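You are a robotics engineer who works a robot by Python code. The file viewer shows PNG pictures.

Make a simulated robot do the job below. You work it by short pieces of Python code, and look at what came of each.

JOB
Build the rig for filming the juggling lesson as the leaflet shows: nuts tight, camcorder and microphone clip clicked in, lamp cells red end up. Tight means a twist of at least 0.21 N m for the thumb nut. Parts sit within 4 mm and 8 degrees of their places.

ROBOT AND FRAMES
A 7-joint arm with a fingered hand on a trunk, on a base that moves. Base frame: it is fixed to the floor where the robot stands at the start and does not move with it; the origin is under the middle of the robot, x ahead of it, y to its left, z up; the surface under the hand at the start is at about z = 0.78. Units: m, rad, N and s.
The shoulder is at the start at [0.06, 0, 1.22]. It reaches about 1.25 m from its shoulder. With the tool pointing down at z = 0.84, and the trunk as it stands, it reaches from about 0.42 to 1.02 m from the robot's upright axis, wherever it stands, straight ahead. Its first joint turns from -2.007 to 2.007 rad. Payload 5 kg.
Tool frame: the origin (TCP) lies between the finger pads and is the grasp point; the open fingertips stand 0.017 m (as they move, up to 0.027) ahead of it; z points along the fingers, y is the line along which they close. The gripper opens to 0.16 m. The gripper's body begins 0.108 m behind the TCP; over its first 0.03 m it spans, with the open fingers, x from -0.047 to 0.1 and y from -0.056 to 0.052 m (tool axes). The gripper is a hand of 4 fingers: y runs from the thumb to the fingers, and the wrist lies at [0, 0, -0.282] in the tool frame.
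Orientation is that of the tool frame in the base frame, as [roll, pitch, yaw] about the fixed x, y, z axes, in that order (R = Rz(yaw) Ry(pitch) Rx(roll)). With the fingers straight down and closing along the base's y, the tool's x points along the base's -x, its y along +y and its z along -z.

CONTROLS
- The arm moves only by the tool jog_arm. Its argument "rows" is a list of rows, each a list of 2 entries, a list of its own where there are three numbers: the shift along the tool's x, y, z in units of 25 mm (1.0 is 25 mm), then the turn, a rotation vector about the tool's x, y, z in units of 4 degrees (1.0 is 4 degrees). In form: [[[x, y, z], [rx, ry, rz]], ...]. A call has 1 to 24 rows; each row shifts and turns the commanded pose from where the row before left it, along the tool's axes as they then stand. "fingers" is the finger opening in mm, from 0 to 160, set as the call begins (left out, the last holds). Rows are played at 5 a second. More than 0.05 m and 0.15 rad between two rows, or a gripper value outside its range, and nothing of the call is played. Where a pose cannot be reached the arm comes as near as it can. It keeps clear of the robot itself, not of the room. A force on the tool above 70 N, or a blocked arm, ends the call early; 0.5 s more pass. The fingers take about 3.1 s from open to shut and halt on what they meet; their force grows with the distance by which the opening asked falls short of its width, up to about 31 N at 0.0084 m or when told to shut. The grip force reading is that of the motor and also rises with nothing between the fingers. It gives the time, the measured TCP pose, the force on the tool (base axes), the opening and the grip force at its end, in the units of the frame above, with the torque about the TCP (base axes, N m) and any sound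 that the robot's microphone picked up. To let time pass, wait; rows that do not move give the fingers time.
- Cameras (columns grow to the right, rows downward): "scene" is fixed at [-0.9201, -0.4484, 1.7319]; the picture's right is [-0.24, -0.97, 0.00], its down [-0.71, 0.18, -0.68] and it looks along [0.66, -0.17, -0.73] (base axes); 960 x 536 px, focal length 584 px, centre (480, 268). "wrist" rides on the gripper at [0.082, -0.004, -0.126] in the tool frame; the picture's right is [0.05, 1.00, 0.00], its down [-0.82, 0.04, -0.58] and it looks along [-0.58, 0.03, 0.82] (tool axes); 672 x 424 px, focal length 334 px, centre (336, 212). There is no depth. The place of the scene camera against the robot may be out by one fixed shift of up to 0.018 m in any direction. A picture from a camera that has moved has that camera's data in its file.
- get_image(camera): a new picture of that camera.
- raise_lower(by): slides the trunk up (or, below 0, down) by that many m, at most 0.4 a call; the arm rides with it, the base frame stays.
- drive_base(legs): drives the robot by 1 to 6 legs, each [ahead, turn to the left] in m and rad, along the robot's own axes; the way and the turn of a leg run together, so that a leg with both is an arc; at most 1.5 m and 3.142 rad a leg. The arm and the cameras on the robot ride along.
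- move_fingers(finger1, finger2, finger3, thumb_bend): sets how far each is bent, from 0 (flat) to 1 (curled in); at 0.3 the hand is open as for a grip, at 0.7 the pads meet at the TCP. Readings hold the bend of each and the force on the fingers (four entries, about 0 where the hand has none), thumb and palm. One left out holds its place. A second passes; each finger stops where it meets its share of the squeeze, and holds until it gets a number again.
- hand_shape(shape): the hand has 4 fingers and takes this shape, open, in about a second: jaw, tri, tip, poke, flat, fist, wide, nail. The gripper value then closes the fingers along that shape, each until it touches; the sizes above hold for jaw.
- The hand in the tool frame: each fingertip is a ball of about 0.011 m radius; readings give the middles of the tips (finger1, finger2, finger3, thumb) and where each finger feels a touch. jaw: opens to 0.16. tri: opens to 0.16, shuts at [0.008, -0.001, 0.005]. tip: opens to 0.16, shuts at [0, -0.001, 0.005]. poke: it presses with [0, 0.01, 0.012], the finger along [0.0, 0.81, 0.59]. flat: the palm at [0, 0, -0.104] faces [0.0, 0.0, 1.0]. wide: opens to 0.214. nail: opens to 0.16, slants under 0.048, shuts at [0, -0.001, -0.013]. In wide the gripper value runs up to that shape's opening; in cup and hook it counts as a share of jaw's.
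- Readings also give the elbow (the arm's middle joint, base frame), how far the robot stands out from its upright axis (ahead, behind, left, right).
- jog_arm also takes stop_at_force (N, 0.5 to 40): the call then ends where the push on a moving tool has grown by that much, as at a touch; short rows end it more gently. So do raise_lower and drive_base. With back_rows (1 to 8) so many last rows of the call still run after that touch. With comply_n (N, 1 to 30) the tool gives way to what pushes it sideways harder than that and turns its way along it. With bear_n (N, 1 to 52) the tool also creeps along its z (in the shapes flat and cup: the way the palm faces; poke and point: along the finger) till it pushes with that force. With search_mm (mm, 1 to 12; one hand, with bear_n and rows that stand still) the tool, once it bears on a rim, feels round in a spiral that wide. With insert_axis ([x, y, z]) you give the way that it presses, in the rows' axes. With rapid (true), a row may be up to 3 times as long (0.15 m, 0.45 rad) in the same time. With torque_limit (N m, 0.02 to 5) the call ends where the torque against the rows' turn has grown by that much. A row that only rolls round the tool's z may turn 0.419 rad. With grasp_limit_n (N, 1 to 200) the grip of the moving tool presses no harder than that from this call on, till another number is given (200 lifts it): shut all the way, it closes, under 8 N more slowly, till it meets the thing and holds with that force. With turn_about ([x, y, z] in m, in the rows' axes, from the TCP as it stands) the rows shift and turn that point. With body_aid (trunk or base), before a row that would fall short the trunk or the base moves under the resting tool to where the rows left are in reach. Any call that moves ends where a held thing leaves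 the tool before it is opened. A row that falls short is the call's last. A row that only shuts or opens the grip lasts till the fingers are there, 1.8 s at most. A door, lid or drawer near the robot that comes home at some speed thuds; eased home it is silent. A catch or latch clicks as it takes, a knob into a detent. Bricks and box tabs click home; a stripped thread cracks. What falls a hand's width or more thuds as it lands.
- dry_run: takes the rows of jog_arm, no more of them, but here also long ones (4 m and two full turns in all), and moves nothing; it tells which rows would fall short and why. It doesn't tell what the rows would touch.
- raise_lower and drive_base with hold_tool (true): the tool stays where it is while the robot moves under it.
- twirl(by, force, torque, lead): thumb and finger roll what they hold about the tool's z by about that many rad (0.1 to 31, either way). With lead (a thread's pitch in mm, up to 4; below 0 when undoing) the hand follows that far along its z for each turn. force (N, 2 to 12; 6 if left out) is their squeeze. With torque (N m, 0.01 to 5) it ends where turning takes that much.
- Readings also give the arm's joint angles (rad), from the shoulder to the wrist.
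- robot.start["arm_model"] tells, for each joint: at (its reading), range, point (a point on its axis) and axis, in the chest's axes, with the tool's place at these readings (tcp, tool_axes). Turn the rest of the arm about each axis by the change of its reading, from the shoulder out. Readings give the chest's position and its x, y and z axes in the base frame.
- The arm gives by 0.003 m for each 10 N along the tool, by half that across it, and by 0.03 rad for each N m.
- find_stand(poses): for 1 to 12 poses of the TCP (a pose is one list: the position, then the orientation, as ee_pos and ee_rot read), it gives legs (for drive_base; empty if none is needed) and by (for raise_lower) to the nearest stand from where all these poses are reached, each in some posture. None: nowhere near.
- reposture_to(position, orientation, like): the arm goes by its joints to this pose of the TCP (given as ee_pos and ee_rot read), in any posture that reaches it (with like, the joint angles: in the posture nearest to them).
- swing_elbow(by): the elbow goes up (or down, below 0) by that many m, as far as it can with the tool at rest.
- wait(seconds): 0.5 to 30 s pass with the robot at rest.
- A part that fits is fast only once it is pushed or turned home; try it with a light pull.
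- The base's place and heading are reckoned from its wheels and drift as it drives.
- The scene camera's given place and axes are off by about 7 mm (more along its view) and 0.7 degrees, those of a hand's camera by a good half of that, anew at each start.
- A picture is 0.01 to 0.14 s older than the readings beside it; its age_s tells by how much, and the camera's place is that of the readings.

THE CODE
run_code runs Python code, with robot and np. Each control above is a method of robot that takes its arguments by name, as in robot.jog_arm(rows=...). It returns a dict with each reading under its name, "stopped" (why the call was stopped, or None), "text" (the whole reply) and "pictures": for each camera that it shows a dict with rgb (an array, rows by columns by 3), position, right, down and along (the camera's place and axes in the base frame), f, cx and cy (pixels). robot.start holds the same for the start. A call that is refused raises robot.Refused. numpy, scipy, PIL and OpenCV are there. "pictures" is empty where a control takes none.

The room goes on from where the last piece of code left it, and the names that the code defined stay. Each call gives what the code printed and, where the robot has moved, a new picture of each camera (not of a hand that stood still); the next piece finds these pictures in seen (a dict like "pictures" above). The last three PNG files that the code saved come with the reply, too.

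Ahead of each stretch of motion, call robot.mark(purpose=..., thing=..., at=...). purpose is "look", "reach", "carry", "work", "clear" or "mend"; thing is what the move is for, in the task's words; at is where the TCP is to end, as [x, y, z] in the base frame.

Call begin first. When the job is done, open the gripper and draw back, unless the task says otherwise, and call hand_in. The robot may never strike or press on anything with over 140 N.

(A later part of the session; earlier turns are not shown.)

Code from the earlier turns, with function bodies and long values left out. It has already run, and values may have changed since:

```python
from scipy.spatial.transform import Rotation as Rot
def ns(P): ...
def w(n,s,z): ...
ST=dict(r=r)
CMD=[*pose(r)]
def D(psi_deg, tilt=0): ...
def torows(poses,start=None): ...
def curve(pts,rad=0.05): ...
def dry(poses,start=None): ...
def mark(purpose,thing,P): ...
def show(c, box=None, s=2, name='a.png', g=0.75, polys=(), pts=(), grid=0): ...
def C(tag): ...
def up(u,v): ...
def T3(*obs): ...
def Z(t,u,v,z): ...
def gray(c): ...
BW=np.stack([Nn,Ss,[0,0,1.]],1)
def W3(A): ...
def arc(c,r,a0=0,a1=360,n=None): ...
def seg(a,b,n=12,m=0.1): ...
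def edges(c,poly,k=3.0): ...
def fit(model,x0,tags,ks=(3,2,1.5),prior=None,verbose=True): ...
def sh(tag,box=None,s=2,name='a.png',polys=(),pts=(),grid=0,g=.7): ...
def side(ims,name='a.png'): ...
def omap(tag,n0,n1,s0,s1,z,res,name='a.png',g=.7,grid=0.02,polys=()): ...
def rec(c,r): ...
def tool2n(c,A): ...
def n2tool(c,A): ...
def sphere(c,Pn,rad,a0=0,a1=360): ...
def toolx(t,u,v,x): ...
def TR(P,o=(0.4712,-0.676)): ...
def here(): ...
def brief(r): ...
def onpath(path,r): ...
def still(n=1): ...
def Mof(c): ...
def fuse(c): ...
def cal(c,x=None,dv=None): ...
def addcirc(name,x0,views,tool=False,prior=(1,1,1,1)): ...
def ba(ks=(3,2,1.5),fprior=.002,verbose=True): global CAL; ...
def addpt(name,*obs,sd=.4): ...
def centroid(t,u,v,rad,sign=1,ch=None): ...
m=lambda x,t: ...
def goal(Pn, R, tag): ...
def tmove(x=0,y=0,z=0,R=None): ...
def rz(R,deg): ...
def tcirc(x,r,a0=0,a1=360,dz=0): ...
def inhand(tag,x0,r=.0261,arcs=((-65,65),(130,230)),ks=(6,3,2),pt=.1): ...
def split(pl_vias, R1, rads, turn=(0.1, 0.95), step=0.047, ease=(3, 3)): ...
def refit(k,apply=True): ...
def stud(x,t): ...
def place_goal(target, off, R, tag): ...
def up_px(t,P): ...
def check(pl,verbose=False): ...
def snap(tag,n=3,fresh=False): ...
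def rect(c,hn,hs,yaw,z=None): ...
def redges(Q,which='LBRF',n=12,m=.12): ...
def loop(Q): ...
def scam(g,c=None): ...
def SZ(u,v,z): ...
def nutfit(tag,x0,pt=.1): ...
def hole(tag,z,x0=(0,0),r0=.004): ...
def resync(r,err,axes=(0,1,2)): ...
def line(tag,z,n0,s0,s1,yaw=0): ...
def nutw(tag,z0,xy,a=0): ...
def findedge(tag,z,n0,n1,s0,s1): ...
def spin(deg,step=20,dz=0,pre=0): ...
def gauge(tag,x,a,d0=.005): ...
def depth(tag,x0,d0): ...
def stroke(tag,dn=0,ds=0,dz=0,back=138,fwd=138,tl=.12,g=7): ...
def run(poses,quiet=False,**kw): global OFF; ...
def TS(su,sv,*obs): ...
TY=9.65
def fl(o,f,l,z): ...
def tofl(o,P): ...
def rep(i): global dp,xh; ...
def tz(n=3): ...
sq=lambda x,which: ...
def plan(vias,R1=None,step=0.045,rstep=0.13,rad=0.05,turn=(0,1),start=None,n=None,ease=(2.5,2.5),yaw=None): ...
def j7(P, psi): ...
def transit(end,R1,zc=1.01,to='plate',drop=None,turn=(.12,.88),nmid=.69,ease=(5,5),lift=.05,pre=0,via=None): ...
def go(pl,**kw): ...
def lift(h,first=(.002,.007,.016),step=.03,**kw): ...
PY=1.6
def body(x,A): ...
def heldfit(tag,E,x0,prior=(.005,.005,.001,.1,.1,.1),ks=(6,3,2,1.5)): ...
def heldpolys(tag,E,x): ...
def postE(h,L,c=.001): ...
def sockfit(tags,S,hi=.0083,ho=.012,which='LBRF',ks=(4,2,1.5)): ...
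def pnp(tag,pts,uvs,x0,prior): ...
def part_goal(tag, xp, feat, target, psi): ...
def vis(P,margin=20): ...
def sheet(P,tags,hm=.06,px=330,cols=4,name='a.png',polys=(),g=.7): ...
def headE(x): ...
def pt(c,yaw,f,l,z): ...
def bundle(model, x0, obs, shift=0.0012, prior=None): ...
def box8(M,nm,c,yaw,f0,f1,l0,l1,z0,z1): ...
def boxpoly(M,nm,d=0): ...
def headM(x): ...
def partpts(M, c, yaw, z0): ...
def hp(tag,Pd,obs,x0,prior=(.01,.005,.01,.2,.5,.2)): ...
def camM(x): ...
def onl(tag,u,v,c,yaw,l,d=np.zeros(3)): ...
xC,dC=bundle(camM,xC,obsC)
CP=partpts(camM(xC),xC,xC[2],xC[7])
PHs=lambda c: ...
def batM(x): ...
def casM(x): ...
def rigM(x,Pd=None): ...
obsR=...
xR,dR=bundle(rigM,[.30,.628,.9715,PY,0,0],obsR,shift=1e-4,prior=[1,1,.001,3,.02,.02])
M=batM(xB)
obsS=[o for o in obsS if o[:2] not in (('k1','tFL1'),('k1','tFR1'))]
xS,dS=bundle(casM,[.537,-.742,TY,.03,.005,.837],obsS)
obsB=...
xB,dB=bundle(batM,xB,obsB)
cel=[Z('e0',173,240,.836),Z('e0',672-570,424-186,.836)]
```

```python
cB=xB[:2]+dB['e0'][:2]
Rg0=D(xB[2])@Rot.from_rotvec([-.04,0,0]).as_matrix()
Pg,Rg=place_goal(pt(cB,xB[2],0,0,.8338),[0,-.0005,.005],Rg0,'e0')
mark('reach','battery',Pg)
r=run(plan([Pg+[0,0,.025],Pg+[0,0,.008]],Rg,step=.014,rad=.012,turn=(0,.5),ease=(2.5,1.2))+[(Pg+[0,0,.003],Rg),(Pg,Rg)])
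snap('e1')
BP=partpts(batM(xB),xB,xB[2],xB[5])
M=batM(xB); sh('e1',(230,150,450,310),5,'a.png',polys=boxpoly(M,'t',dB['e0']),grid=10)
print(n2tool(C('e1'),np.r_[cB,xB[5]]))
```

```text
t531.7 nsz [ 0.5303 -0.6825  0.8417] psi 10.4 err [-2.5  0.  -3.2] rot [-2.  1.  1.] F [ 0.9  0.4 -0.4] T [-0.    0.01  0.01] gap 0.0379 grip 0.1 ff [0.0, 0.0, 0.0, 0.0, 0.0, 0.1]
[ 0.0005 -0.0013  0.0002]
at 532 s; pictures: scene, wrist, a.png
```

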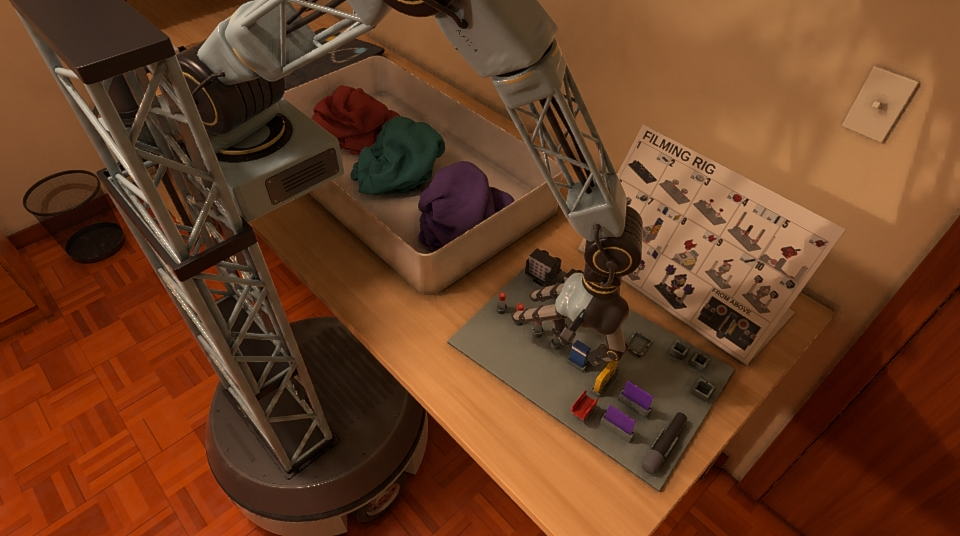

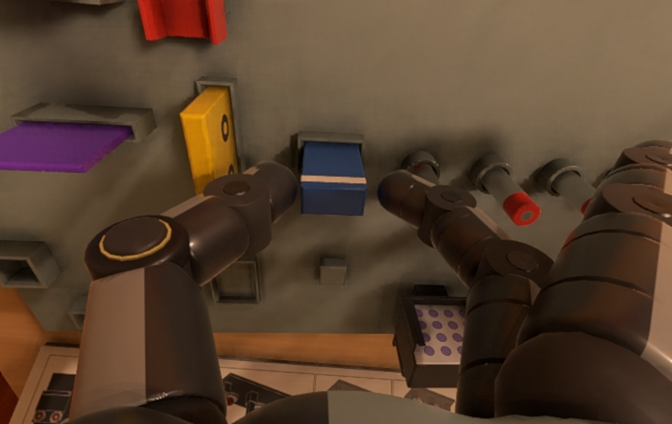

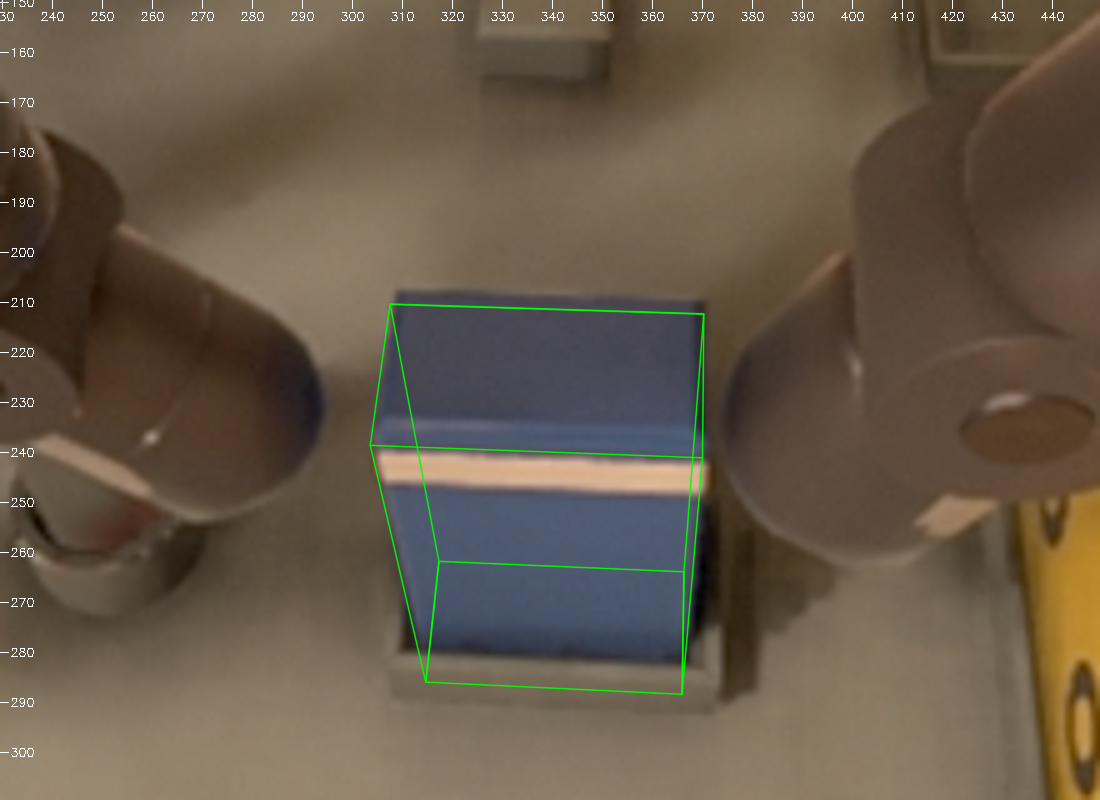

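```python
mark('carry','battery',CMD[0]+[0,0,.05])
Pq=tmove(-.0012,-.001,.0022)
r=run([(Pq,CMD[1])]*5,fingers=0,grasp_limit_n=18)
if r['finger forces'][1]<8: r=run(still(2))
r=lift(.05)
snap('e2')
sh('e2',(280,190,400,310),8,'a.png',grid=5)
```

```text
t533.2 nsz [ 0.5315 -0.684   0.8381] psi 10.4 err [-2.6 -0.8 -4.5] rot [-2.  1.  1.] F [ 0.  -0.1  0. ] T [ 0.04 -0.01  0.02] gap 0.0254 grip 17.9 ff [0.0, 15.3, 0.0, 0.1, 15.5, 0.0]
   > mean force: [-0.48, -0.23, 0.13]
   > touch: [-, [0.0001, 0.014, 0.0064], -, [0.0003, -0.0158, 0.0037]]
t534.7 nsz [ 0.5327 -0.6826  0.8861] psi 10.5 err [-1.5  0.7 -6.5] rot [-2.  1.  0.] F [-0.  -0.1 -0.8] T [-0.01 -0.    0.  ] gap 0.0252 grip 18.1 ff [0.1, 15.6, 0.0, 0.0, 15.6, 0.1]
   > touch: [-, [0.0003, 0.0139, 0.006], -, [0.0, -0.0159, 0.0041]]
at 535 s; pictures: scene, wrist, a.png
```

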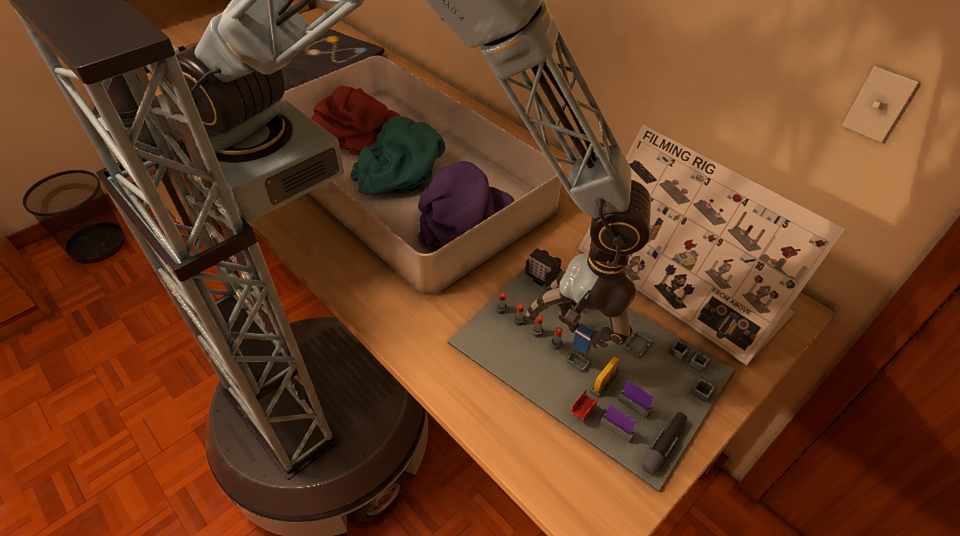

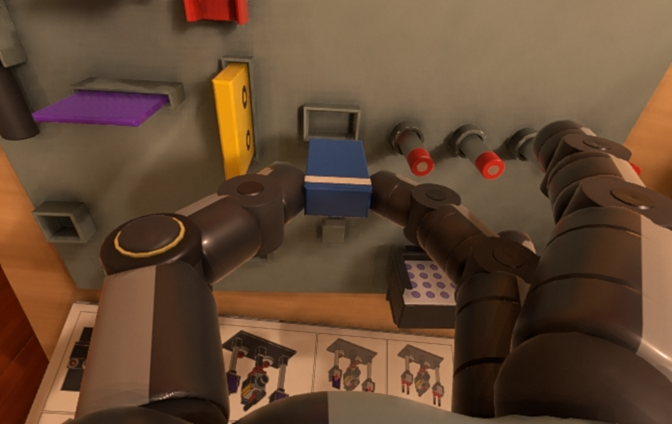

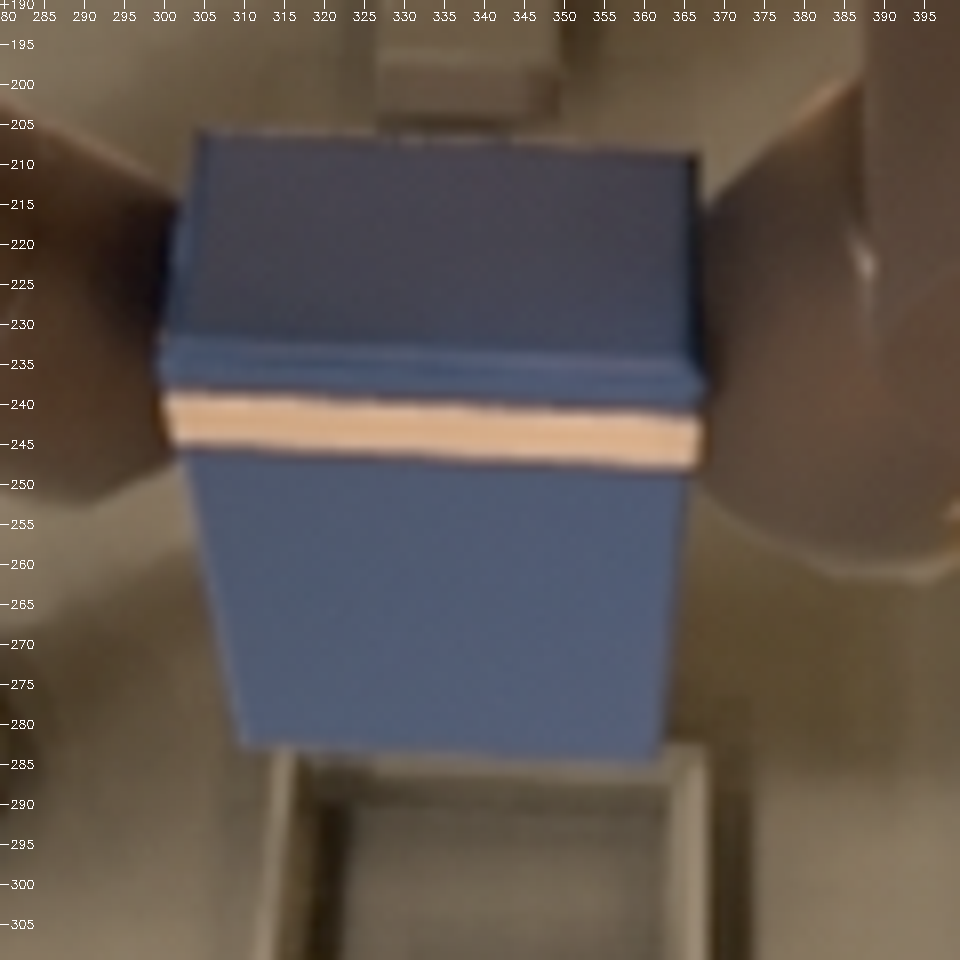

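```python
obe2=[('tBL1',304,205.3),('tBR1',367,208),('tFL1',299.3,234),('tFR1',367.7,237.3),('wFL1',299.7,238.3),('wFR1',367.5,241.5),('wFL0',301,245),('wFR0',366.7,248.3),('tFL0',309.3,282.8),('tFR0',362.5,285.3)]
xe2=hp('e2',BP,obe2,[0,0,-.003,0,0,np.pi/2],(.01,.01,.003,.1,.1,.1))
def relrot(x,yaw=90): return Rot.from_matrix(Rot.from_rotvec(x[3:6]).as_matrix()@Rot.from_rotvec([0,0,-np.radians(yaw)]).as_matrix()).as_rotvec()
print(relrot(xe2))
def rigp(x,p): return rigM(x,{'a':np.array(p)})['a']
bf=[0,0,BP['tFL0'][2]]
pk=[0,(xC[8]+xC[10])/2,xC[7]-xC[13]]; print(pk,rigp(xR,pk))
Pg,Rg=part_goal('e2',xe2,bf,rigp(xR,pk)+[.004,0,.024],xR[3]-90)
print(ns(Pg))
mark('carry','battery',Pg)
r=go(transit(Pg,Rg,zc=1.06,to='plate',drop=.03,lift=.01,nmid=.62))
snap('e3')
k=C('e3'); Mh={n:tool2n(k,body(xe2,p)) for n,p in BP.items()}; M=rigM(xR)
sh('e3',(250,190,420,424),4.5,'a.png',polys=boxpoly(Mh,'t')+boxpoly(M,'s')+boxpoly(M,'c')+boxpoly(M,'b'),grid=10)
```

```text
pnp [ 0.0007  0.0002 -0.004   0.0162 -0.0246  1.5744] [ 0.4  0.2 -0.7  0.3 -0.1  0.2  0.3  0.4 -0.1 -0.3  0.2 -0.2 -0.3 -0.4  0.2 -0.2 -0.5  0.1  0.6 -0.1]
[ 0.026  -0.0053  0.0037]
[0, np.float64(0.05327318775016521), np.float64(0.015441261220289881)] [0.3531 0.6289 0.9555]
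[0.3596 0.6288 1.0365]
yaw -9, j7 -153 -> -11
t540.6 nsz [0.3618 0.6289 1.0323] psi 1.5 err [ 2.2  0.2 -4.2] rot [ 2. -1.  3.] F [ 0.3 -0.4 -0.9] T [-0.02 -0.01  0.01] gap 0.0257 grip 17.7 ff [0.1, 16.9, 0.1, 0.0, 17.0, 0.0]
   > touch: [-, [0.0, 0.0156, 0.0064], -, [-0.0002, -0.0152, 0.0038]]
   joints [-0.967, 0.756, 0.578, 1.599, -0.483, 0.911, 0.164]
at 541 s; pictures: scene, wrist, a.png
```

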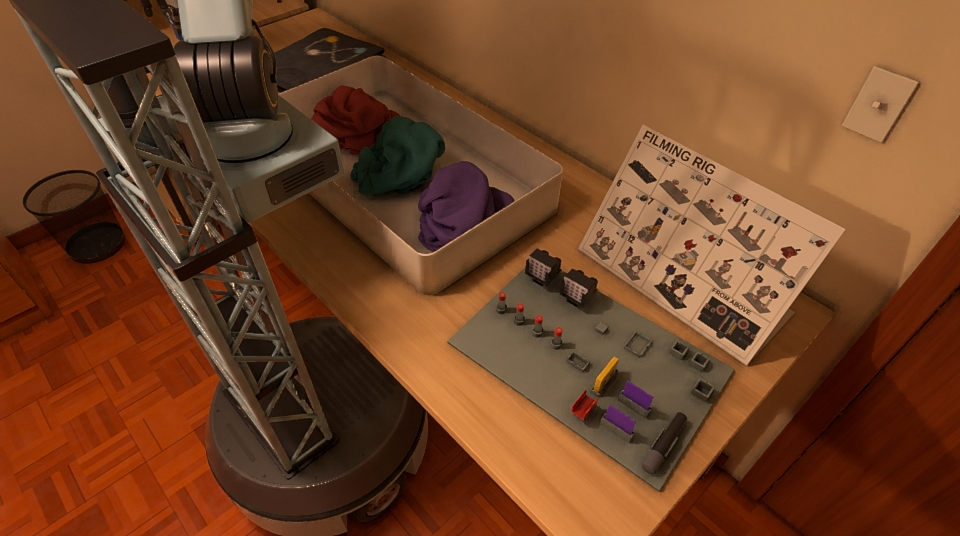

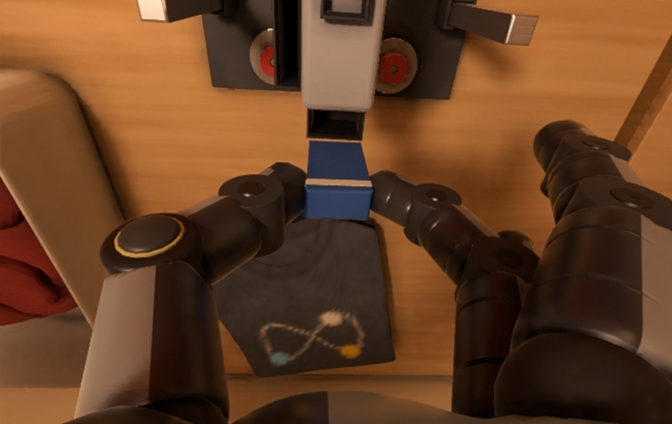

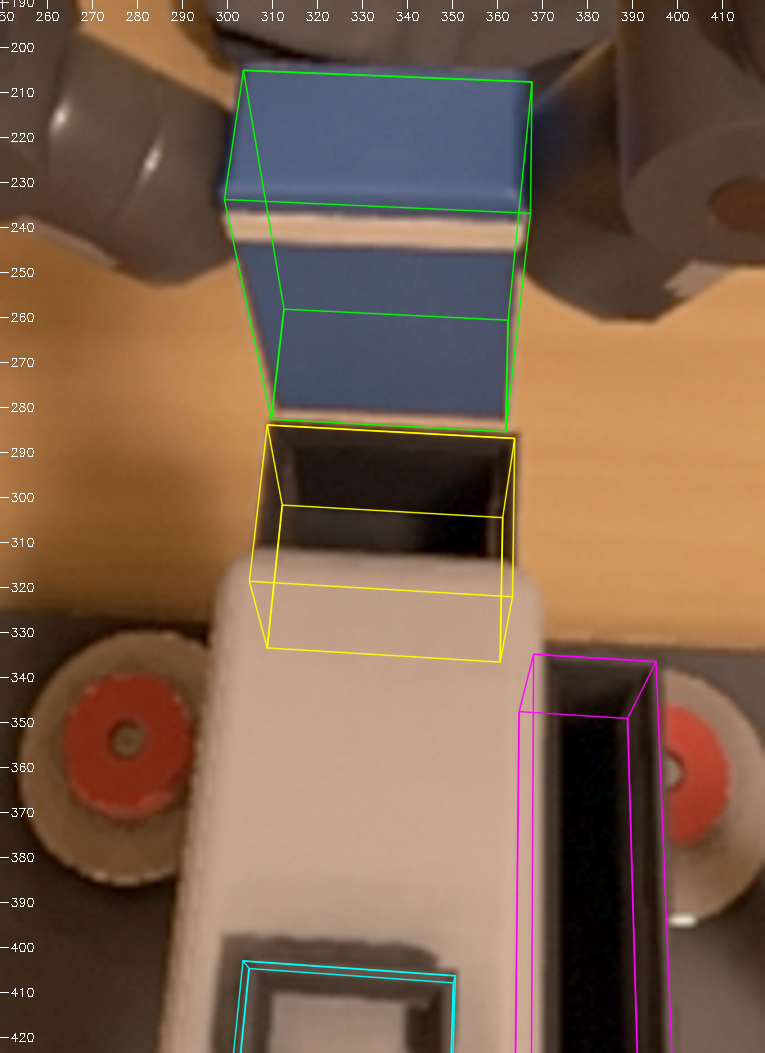

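```python
sh('e3',(285,195,385,325),8,'a.png',grid=5,g=.6)
```

```text
at 541 s; pictures: a.png
```

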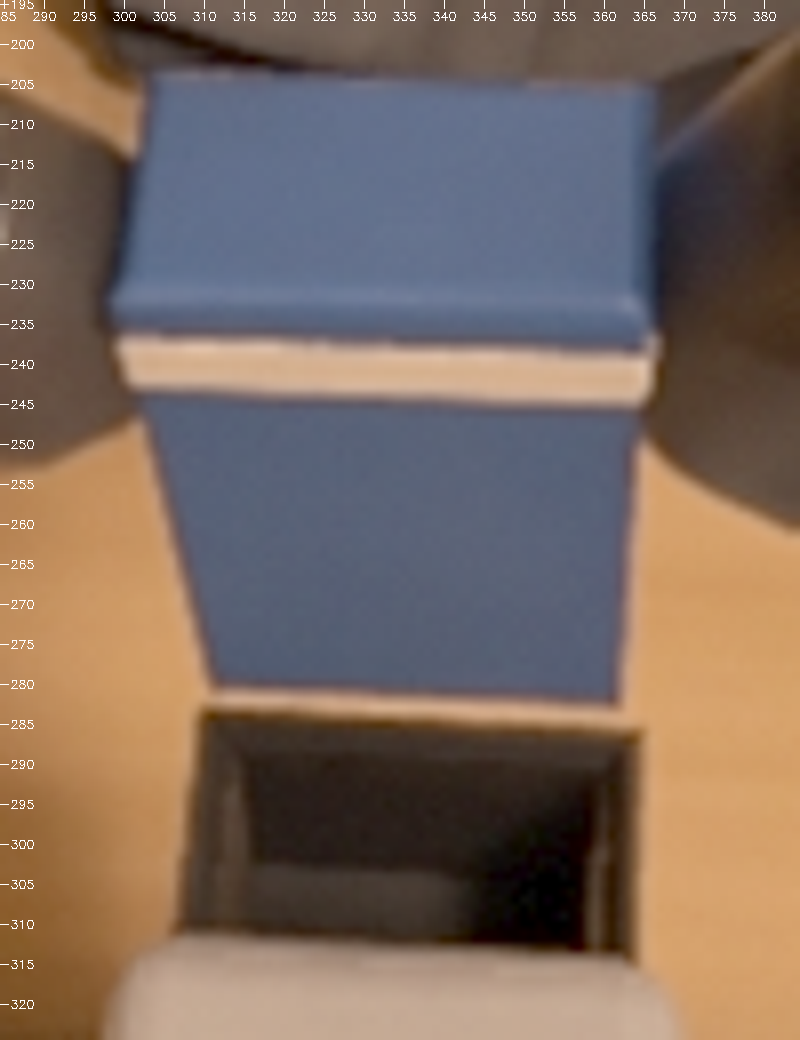

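```python
obe3=[('tBL1',303,203.3),('tBR1',366.3,205.3),('tFL1',298.3,232.3),('tFR1',366.7,234.5),('wFL1',298.8,236.2),('wFR1',366.7,238.7),('wFL0',300.3,243),('wFR0',366,245.7),('tFL0',310.8,280.3),('tFR0',362,282.8)]
xe3=hp('e3',BP,obe3,xe2,(.01,.01,.001,.1,.1,.1)); print(relrot(xe3))
a,b=Z('e3',309.3,282.7,.9555),Z('e3',364.8,285.7,.9555); print(a,b,np.linalg.norm(a-b))
PKb=pt((a+b)/2,xR[3],-.0112,0,.9555); print(PKb)
Pg,Rg=part_goal('e3',xe3,bf,PKb+[0,0,.004],xR[3]-90)
print(ns(Pg)-ns(CMD[0]),Rot.from_matrix(CMD[1].T@Rg).as_rotvec())
r=run(plan([Pg+W3([.001,0,.012]),Pg],Rg,step=.01,rad=.006))
snap('e4')
k=C('e4'); Mh={n:tool2n(k,body(xe3,p)) for n,p in BP.items()}; xR2=xR.copy(); xR2[:3]+=PKb-rigp(xR,pk); M=rigM(xR2)
print(tool2n(k,body(xe3,bf)))
sh('e4',(270,190,410,410),4.5,'a.png',polys=boxpoly(Mh,'t')+boxpoly(M,'s')+boxpoly(M,'c')+boxpoly(M,'b'),grid=10)
```

```text
pnp [-0.0003  0.0007 -0.0043  0.0199 -0.0412  1.5721] [ 0.3  0.1 -0.4  0.2 -0.2  0.5  0.4  0.2 -0.3 -0.3  0.3 -0.3 -0.5 -0.3  0.2 -0.1  0.4 -0.  -0.3  0.1]
[ 0.0389 -0.0136  0.0015]
[0.3649 0.647  0.9555] [0.3657 0.6107 0.9555] 0.036398349773035764
[0.3541 0.6286 0.9555]
[-0.009  -0.0006 -0.0227] [-0.0173  0.0106 -0.0007]
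t541.9 nsz [0.3529 0.6295 1.0074] psi 1.5 err [ 2.3  1.3 -6.4] rot [-3. -5.  4.] F [ 0.5 -1.  -0.6] T [ 0.    0.   -0.01] gap 0.0257 grip 18.3 ff [0.0, 16.9, 0.1, 0.0, 16.8, 0.1]
   > touch: [-, [0.0, 0.0149, 0.0064], -, [0.0004, -0.0156, 0.0037]]
[0.3532 0.6304 0.9576]
at 542 s; pictures: scene, wrist, a.png
```

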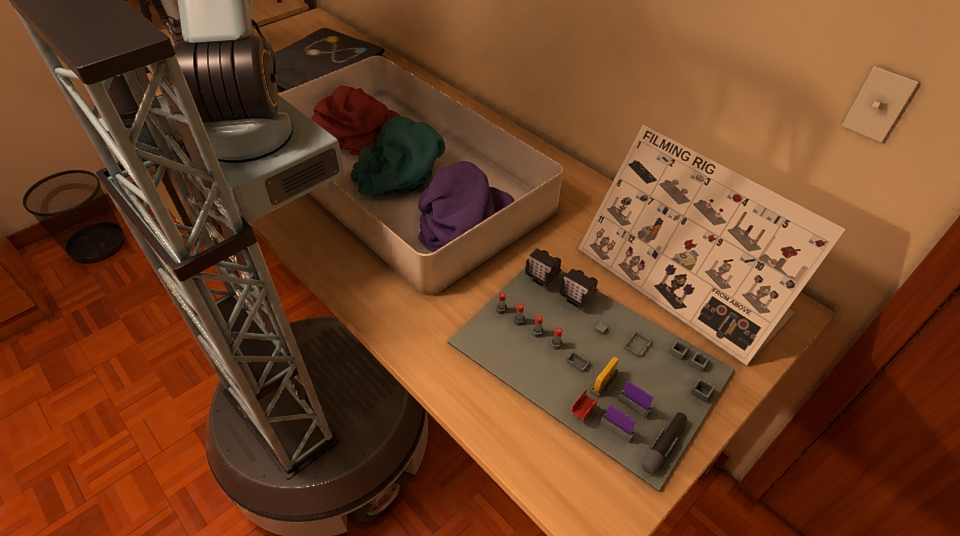

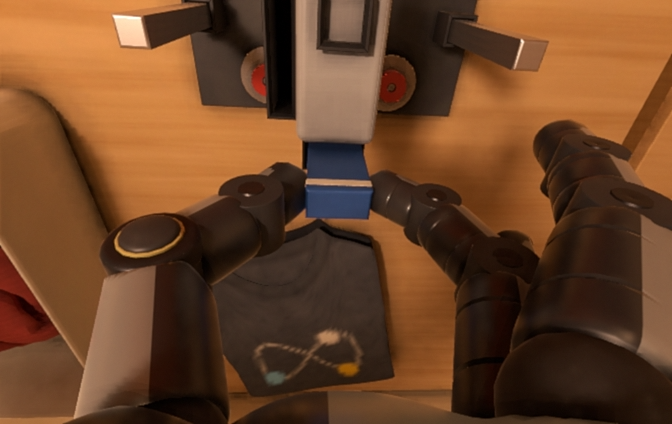

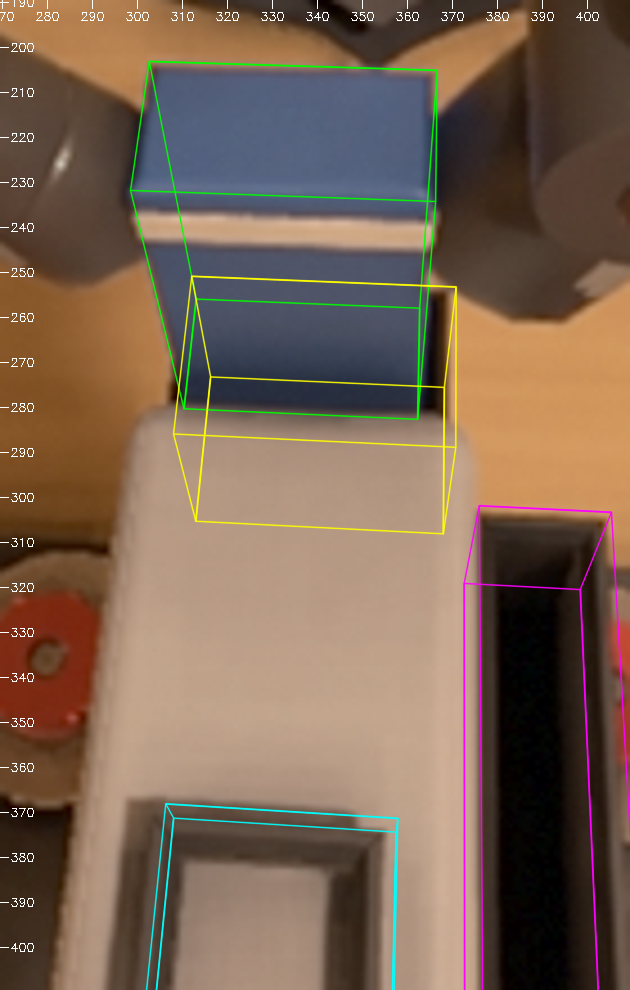

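```python
P0=CMD[0]+W3([0,-.0008,0]); R=CMD[1]
mark('carry','battery',P0+[0,0,-.031])
r=run([(P0+[0,0,-d],R) for d in (.001,.003,.006,.010,.015,.020,.025,.029,.032,.035)],stop_at_force=3.5)
snap('e5'); k=C('e5'); print(tool2n(k,body(xe3,bf)))
Mh={n:tool2n(k,body(xe3,p)) for n,p in BP.items()}
sh('e5',(270,190,410,410),4.5,'a.png',polys=boxpoly(Mh,'t')+boxpoly(M,'s')+boxpoly(M,'c')+boxpoly(M,'b'),grid=10)
```

```text
t544.6 nsz [0.3537 0.6295 0.9765] psi 1.5 err [ 3.1  2.1 -6.4] rot [-3. -5.  4.] F [ 1.1 -0.4  2.6] T [ 0.01 -0.03  0.01] gap 0.0258 grip 18.2 ff [0.1, 17.6, 0.1, 0.1, 17.8, 0.1]
   > touch: [-, [0.0002, 0.0155, 0.0059], -, [-0.0004, -0.0145, 0.0043]]
   > stopped in row 10: the force on the tool changed by as much as was asked; the commanded pose now lies on the row's line, as far along as the tool got
[0.3541 0.6299 0.926 ]
at 545 s; pictures: scene, wrist, a.png
```

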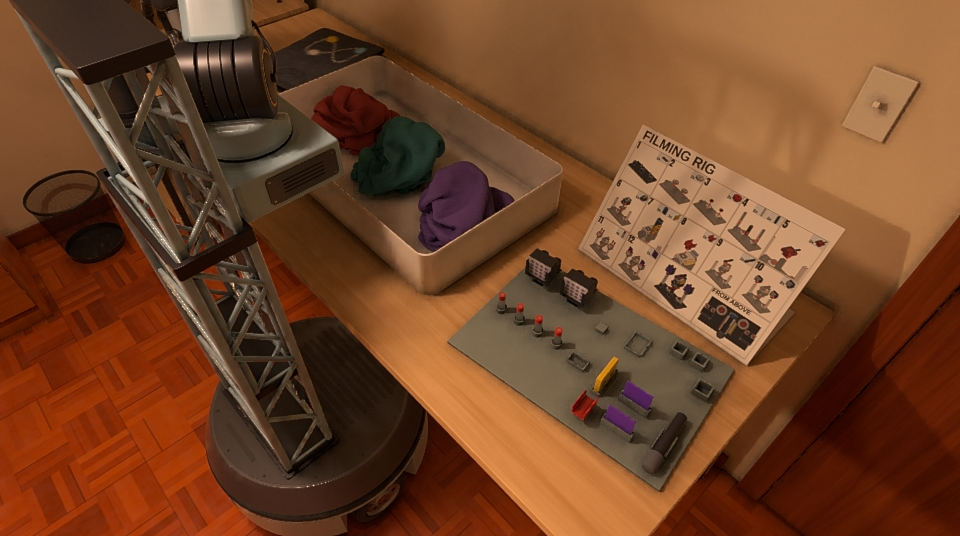

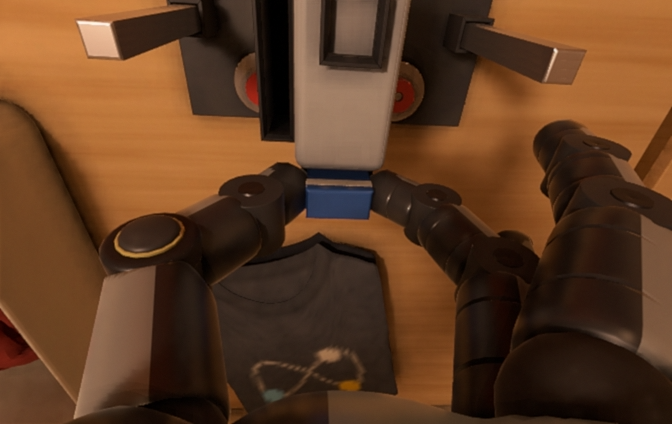

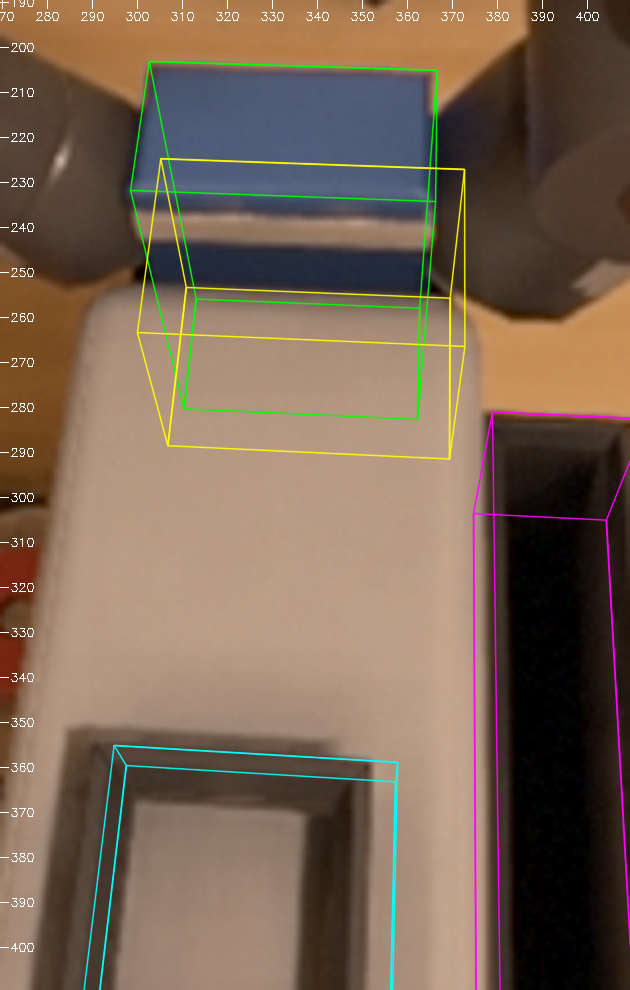

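```python
mark('clear','battery',CMD[0]+[0,0,.05])
r=run(still(1),fingers=42)
snap('e6')
PS=np.r_[xS[:2],xS[5]]
end=w(PS[0],PS[1],.878)+[0,0,.006]; R1=D(TY-90)
mark('reach','cassette',end)
r=go(transit(end,R1,zc=1.04,to='tray',drop=.06,lift=.03,nmid=.62),fingers=68)
snap('s0')
M=casM(xS); sh('s0',(PS,(150,100)),4.5,'a.png',polys=boxpoly(M,'t'),grid=10)
```

```text
t546.3 nsz [0.3533 0.6296 0.9761] psi 1.5 err [ 2.7  2.2 -6.8] rot [-3. -5.  4.] F [-0.6 -0.   0.8] T [ 0.    0.01 -0.01] gap 0.0433 grip 0.1 ff [0.0, 0.0, 0.0, 0.1, 0.0, 0.1]
   > mean force: [0.01, -0.41, 0.55]
yaw -82, j7 11 -> -75
t551.9 nsz [ 0.5347 -0.7422  0.879 ] psi -80.4 err [-1.   1.2 -5. ] rot [ 1. -3.  2.] F [ 0.2 -0.5  0.8] T [-0.02  0.03 -0.02] gap 0.0677 grip 0.0 ff [0.0, 0.1, 0.0, 0.0, 0.1, 0.0]
   joints [1.166, 0.866, -0.044, 1.655, 0.056, 0.621, -1.36]
at 552 s; pictures: scene, wrist, a.png
```

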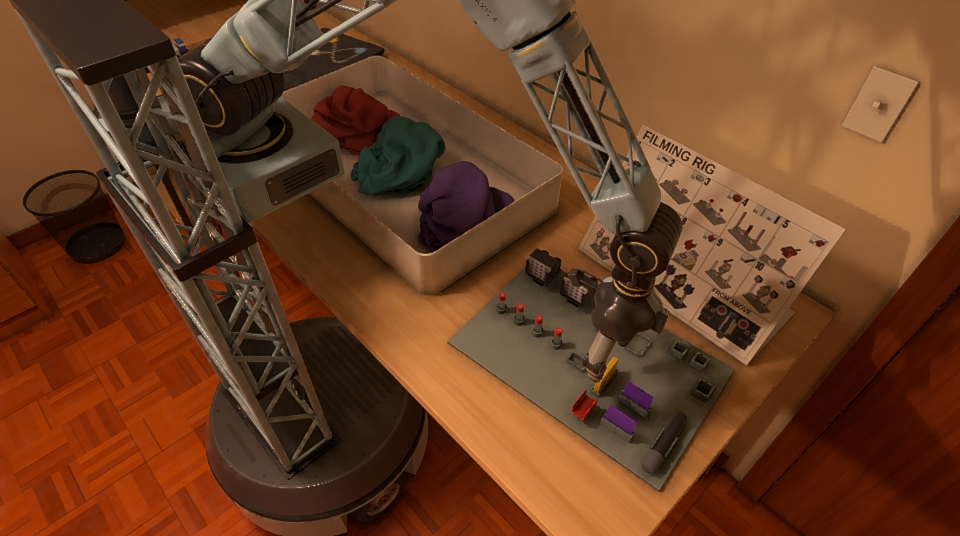

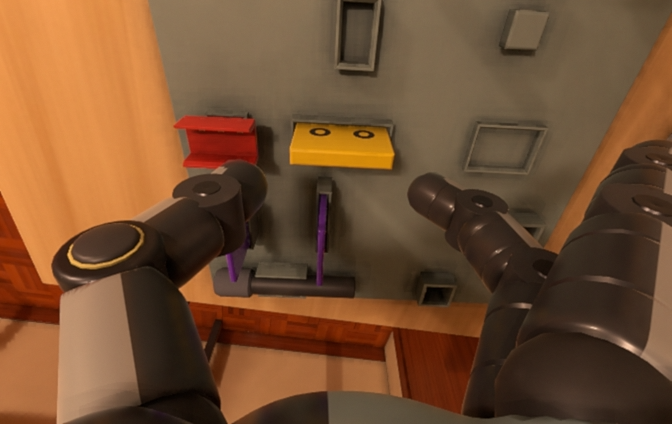

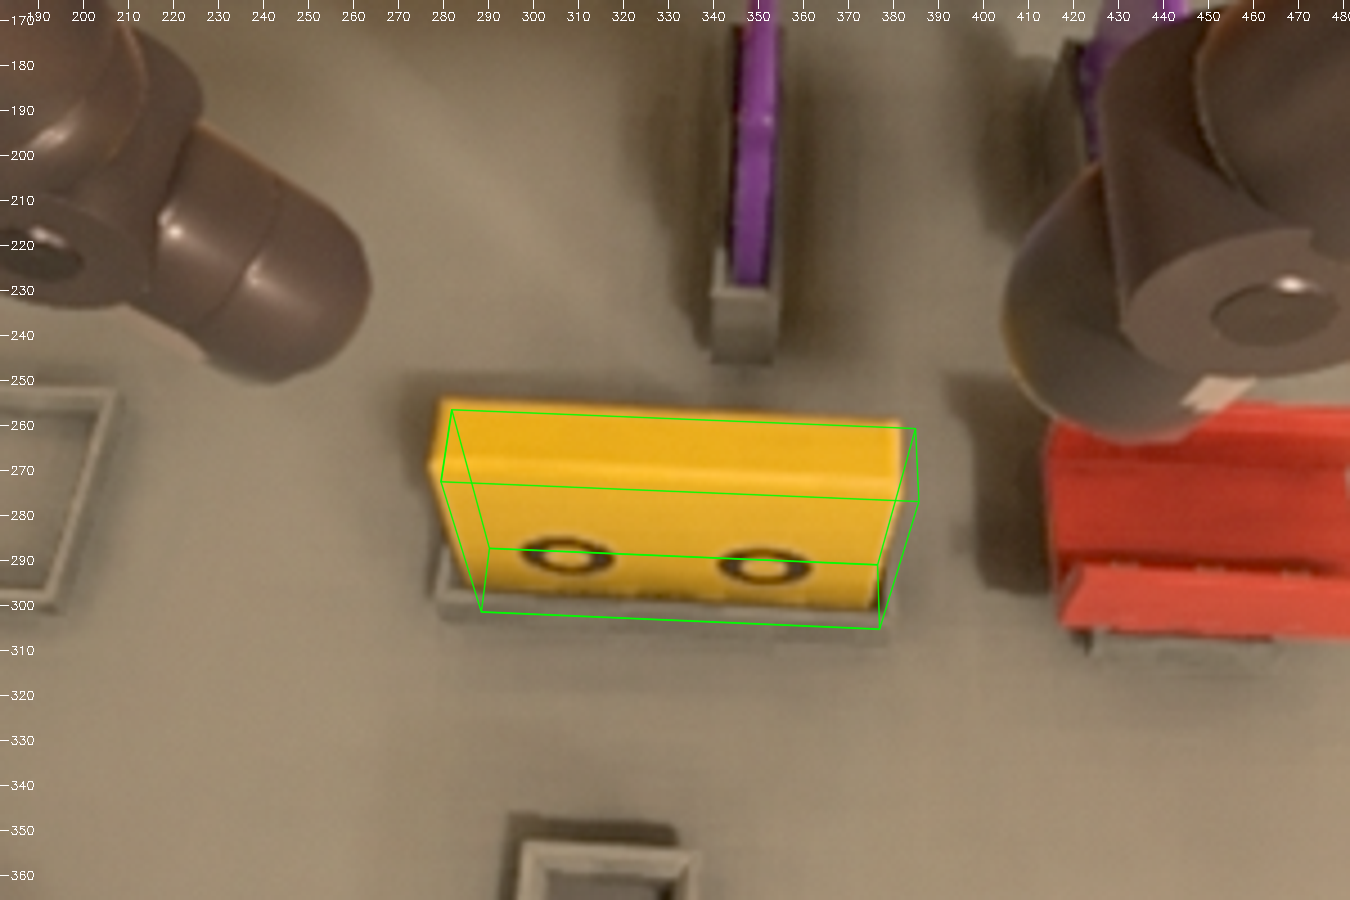

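```python
obsS+=[('s0','tBR1',279.3,253.7),('s0','tFR1',381.7,258.3),('s0','tBL1',276.5,269),('s0','tFL1',382.7,274)]
xS,dS=bundle(casM,xS,obsS)
cS=xS[:2]+dS['s0'][:2]
for z in (.815,.82,.825): print(tofl(cS,Z('s0',417,304,z)),tofl(cS,Z('s0',497,306.5,z)))
print([v[0] for v in vis([.46,-.76,.81],30)])
sheet([.46,-.76,.808],['t1','t2','s0','h1','k0','b1','b2','a1'],hm=.04,px=350,name='a.png')
```

```text
x [ 0.5363 -0.7439 10.4084  0.0302  0.005   0.8334] 
sd [0.0007 0.0007 0.2408 0.0002 0.0001 0.0011] 
shifts {'e0': [-0.4, 0.5, -0.1], 'k1': [-0.8, -0.5, -0.0], 's0': [1.4, -0.7, 0.3], 't1': [-0.2, 0.7, -0.1]} rms px 0.20
[-0.0528  0.014   0.815 ] [-0.1001  0.0126  0.815 ]
[-0.0516  0.0159  0.82  ] [-0.0977  0.0145  0.82  ]
[-0.0504  0.0177  0.825 ] [-0.0953  0.0164  0.825 ]
['t1', 't2', 't3', 't4', 'p0', 't5', 't6', 't7', 't8', 't9', 't10', 't11', 'a0', 'a1', 'a2', 'a3', 'b0', 'b1', 'b2', 'k0', 'k1', 'k2', 'h0', 'h3', 's0']
at 552 s; pictures: a.png
```

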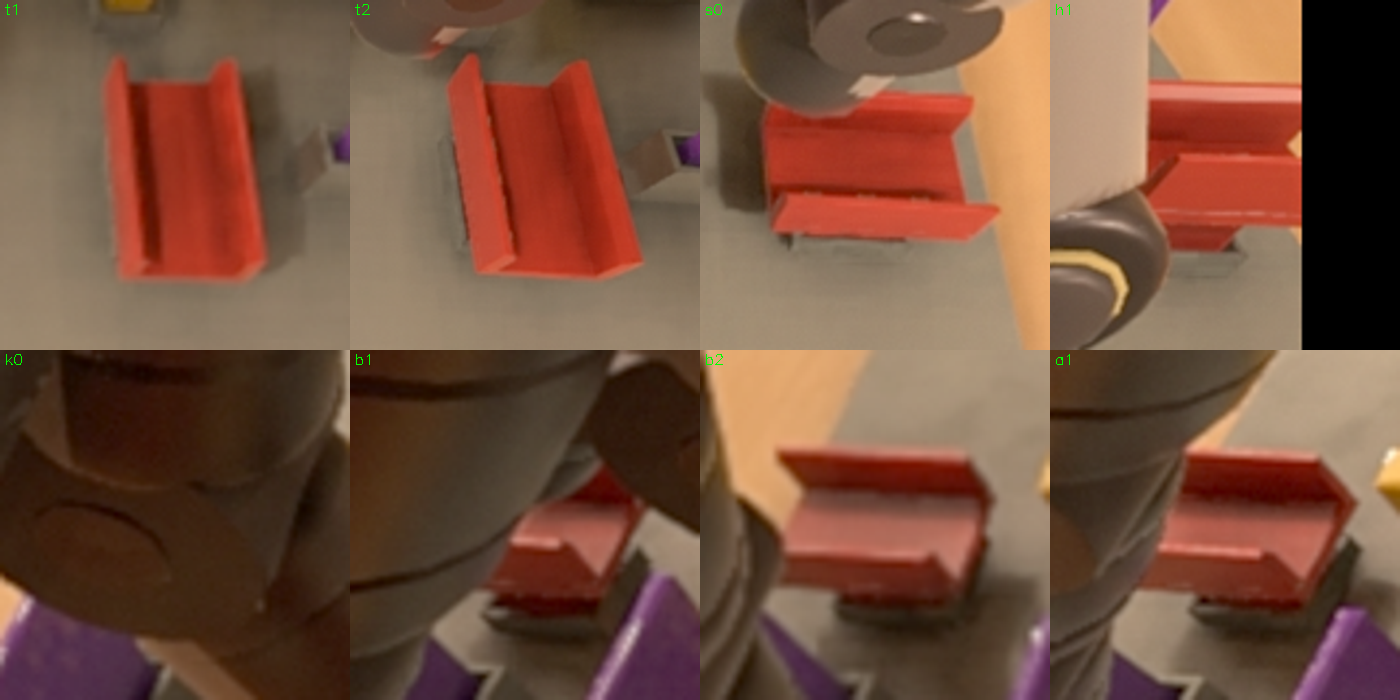

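```python
side([sh('t2',(np.array([.46,-.76,.808]),(58,62)),6,None,grid=10),sh('s0',(400,245,510,320),7,None,grid=10)],'a.png')
side([sh('t1',(np.array([.46,-.76,.808]),(35,42)),8,None,grid=10),sh('b2',(np.array([.46,-.76,.808]),(32,25)),10,None,grid=10)],'b.png')
sh('h1',(560,80,672,175),7,'c.png',grid=10)
```

```text
at 552 s; pictures: a.png, b.png, c.png
```

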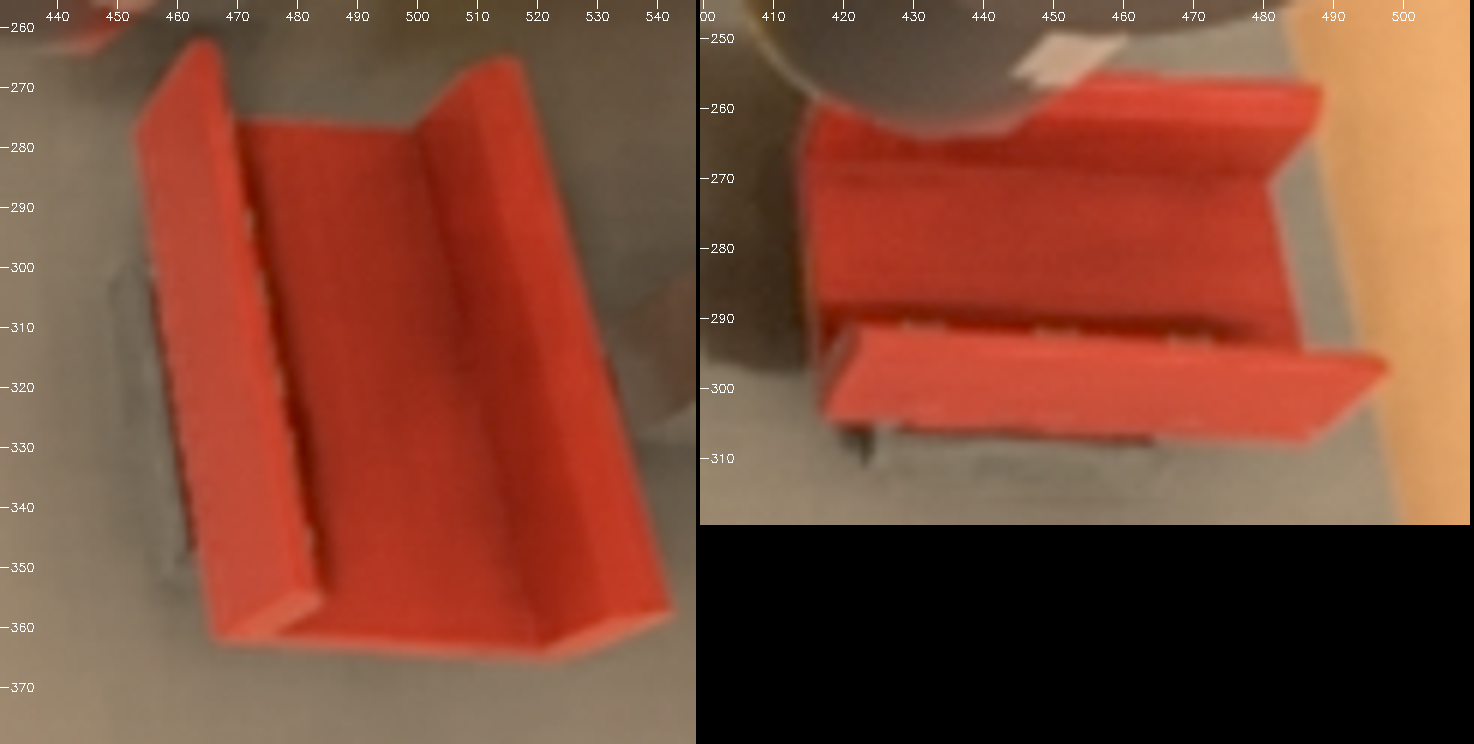

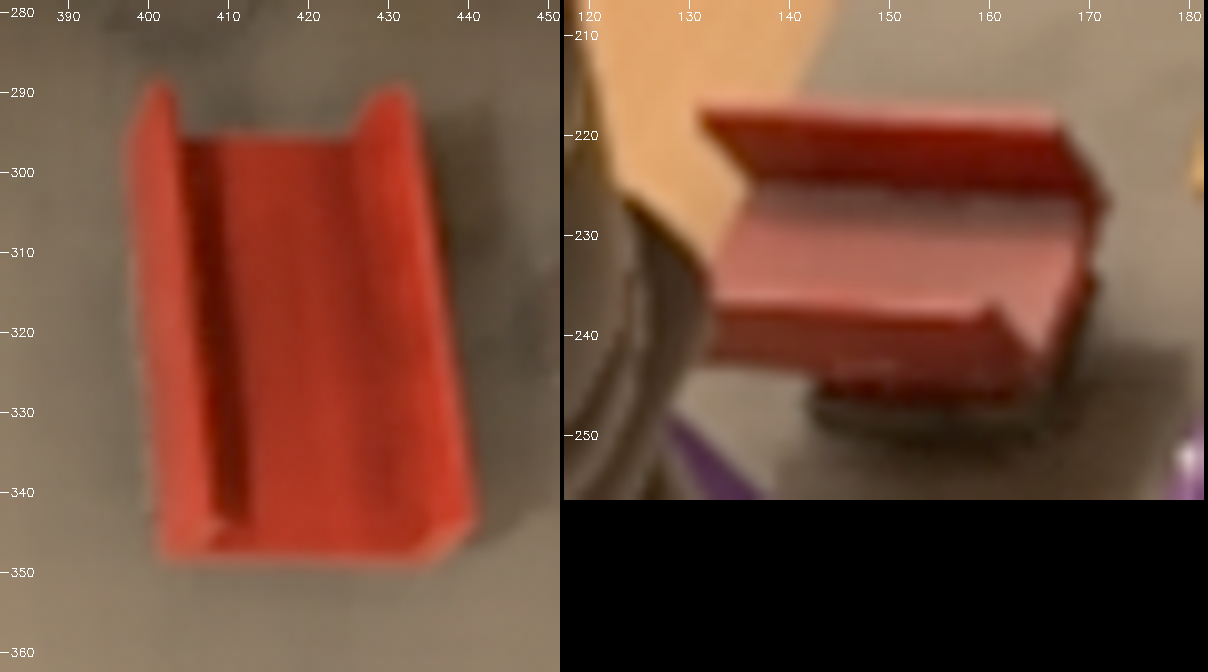

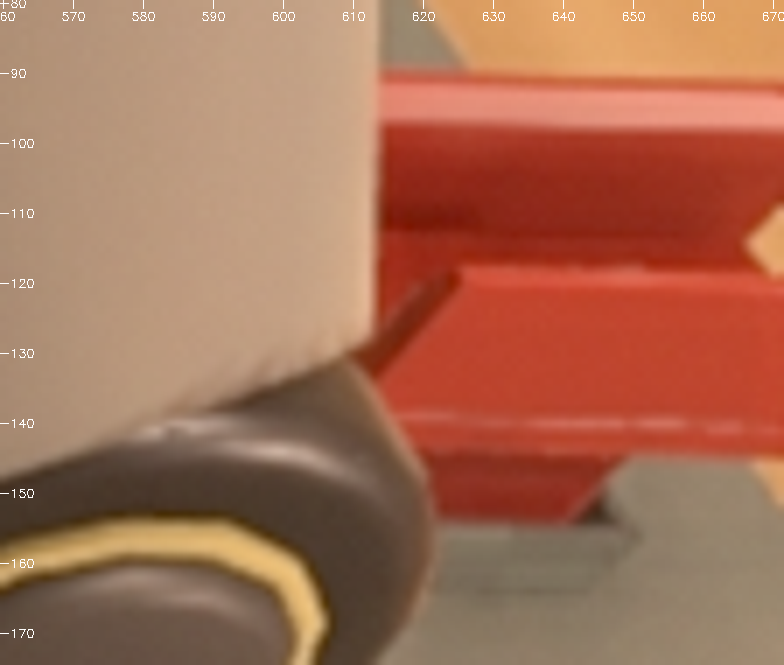

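```python
def clipM(x): return box8({},'t',x,x[2],-x[3],x[3],-x[4],x[4],x[6],x[5])
obsL=[('t2','tBL1',464,261.7),('t2','tBL0',452.5,277.5),('t2','tFL1',481,354),('t2','tFL0',466,362.5),('t2','tFR1',543,357.5),('t2','tFR0',524,365.7),('t2','tBR1',516.7,265),
('s0','tBL1',422.5,293),('s0','tBL0',417,304.7),('s0','tFL1',498,297),('s0','tFL0',486.5,307.7),('s0','tFR1',488.5,256.7),
('t1','tBL1',401,288.3),('t1','tBL0',397.5,295),('t1','tFL0',401.7,349),('t1','tFR0',435.5,349.7),('t1','tFR1',441.5,343.5),('t1','tBR1',432.7,289.5),('b2','tFL1',131,216.7),('b2','tBL1',167,218.3)]
xL,dL=bundle(clipM,[.46,-.76,TY,.022,.013,.82,.803],obsL)
M=clipM(xL)
for n in ('tBL1','tBR1'): print(tofl(cS,M[n]+dL['s0']))
print(tofl(xL,Z('s0',424.5,315,.7868)),tofl(xL,Z('s0',464,317,.7868)))
```

```text
x [ 0.4613 -0.7604 10.1537  0.0219  0.0134  0.8221  0.8038] 
sd [0.0007 0.0007 0.1587 0.0001 0.0001 0.0012 0.0013] 
shifts {'b2': [-1.1, -0.6, 0.5], 's0': [1.1, -1.0, -1.0], 't1': [-0.1, 1.0, 0.8], 't2': [0.1, 0.6, -0.2]} rms px 0.39
[-0.0552  0.0097  0.8212]
[-0.055  -0.017   0.8212]
[0.0142 0.0135 0.7868] [-0.012   0.0132  0.7868]
at 552 s; pictures: none, as the robot has not moved
```

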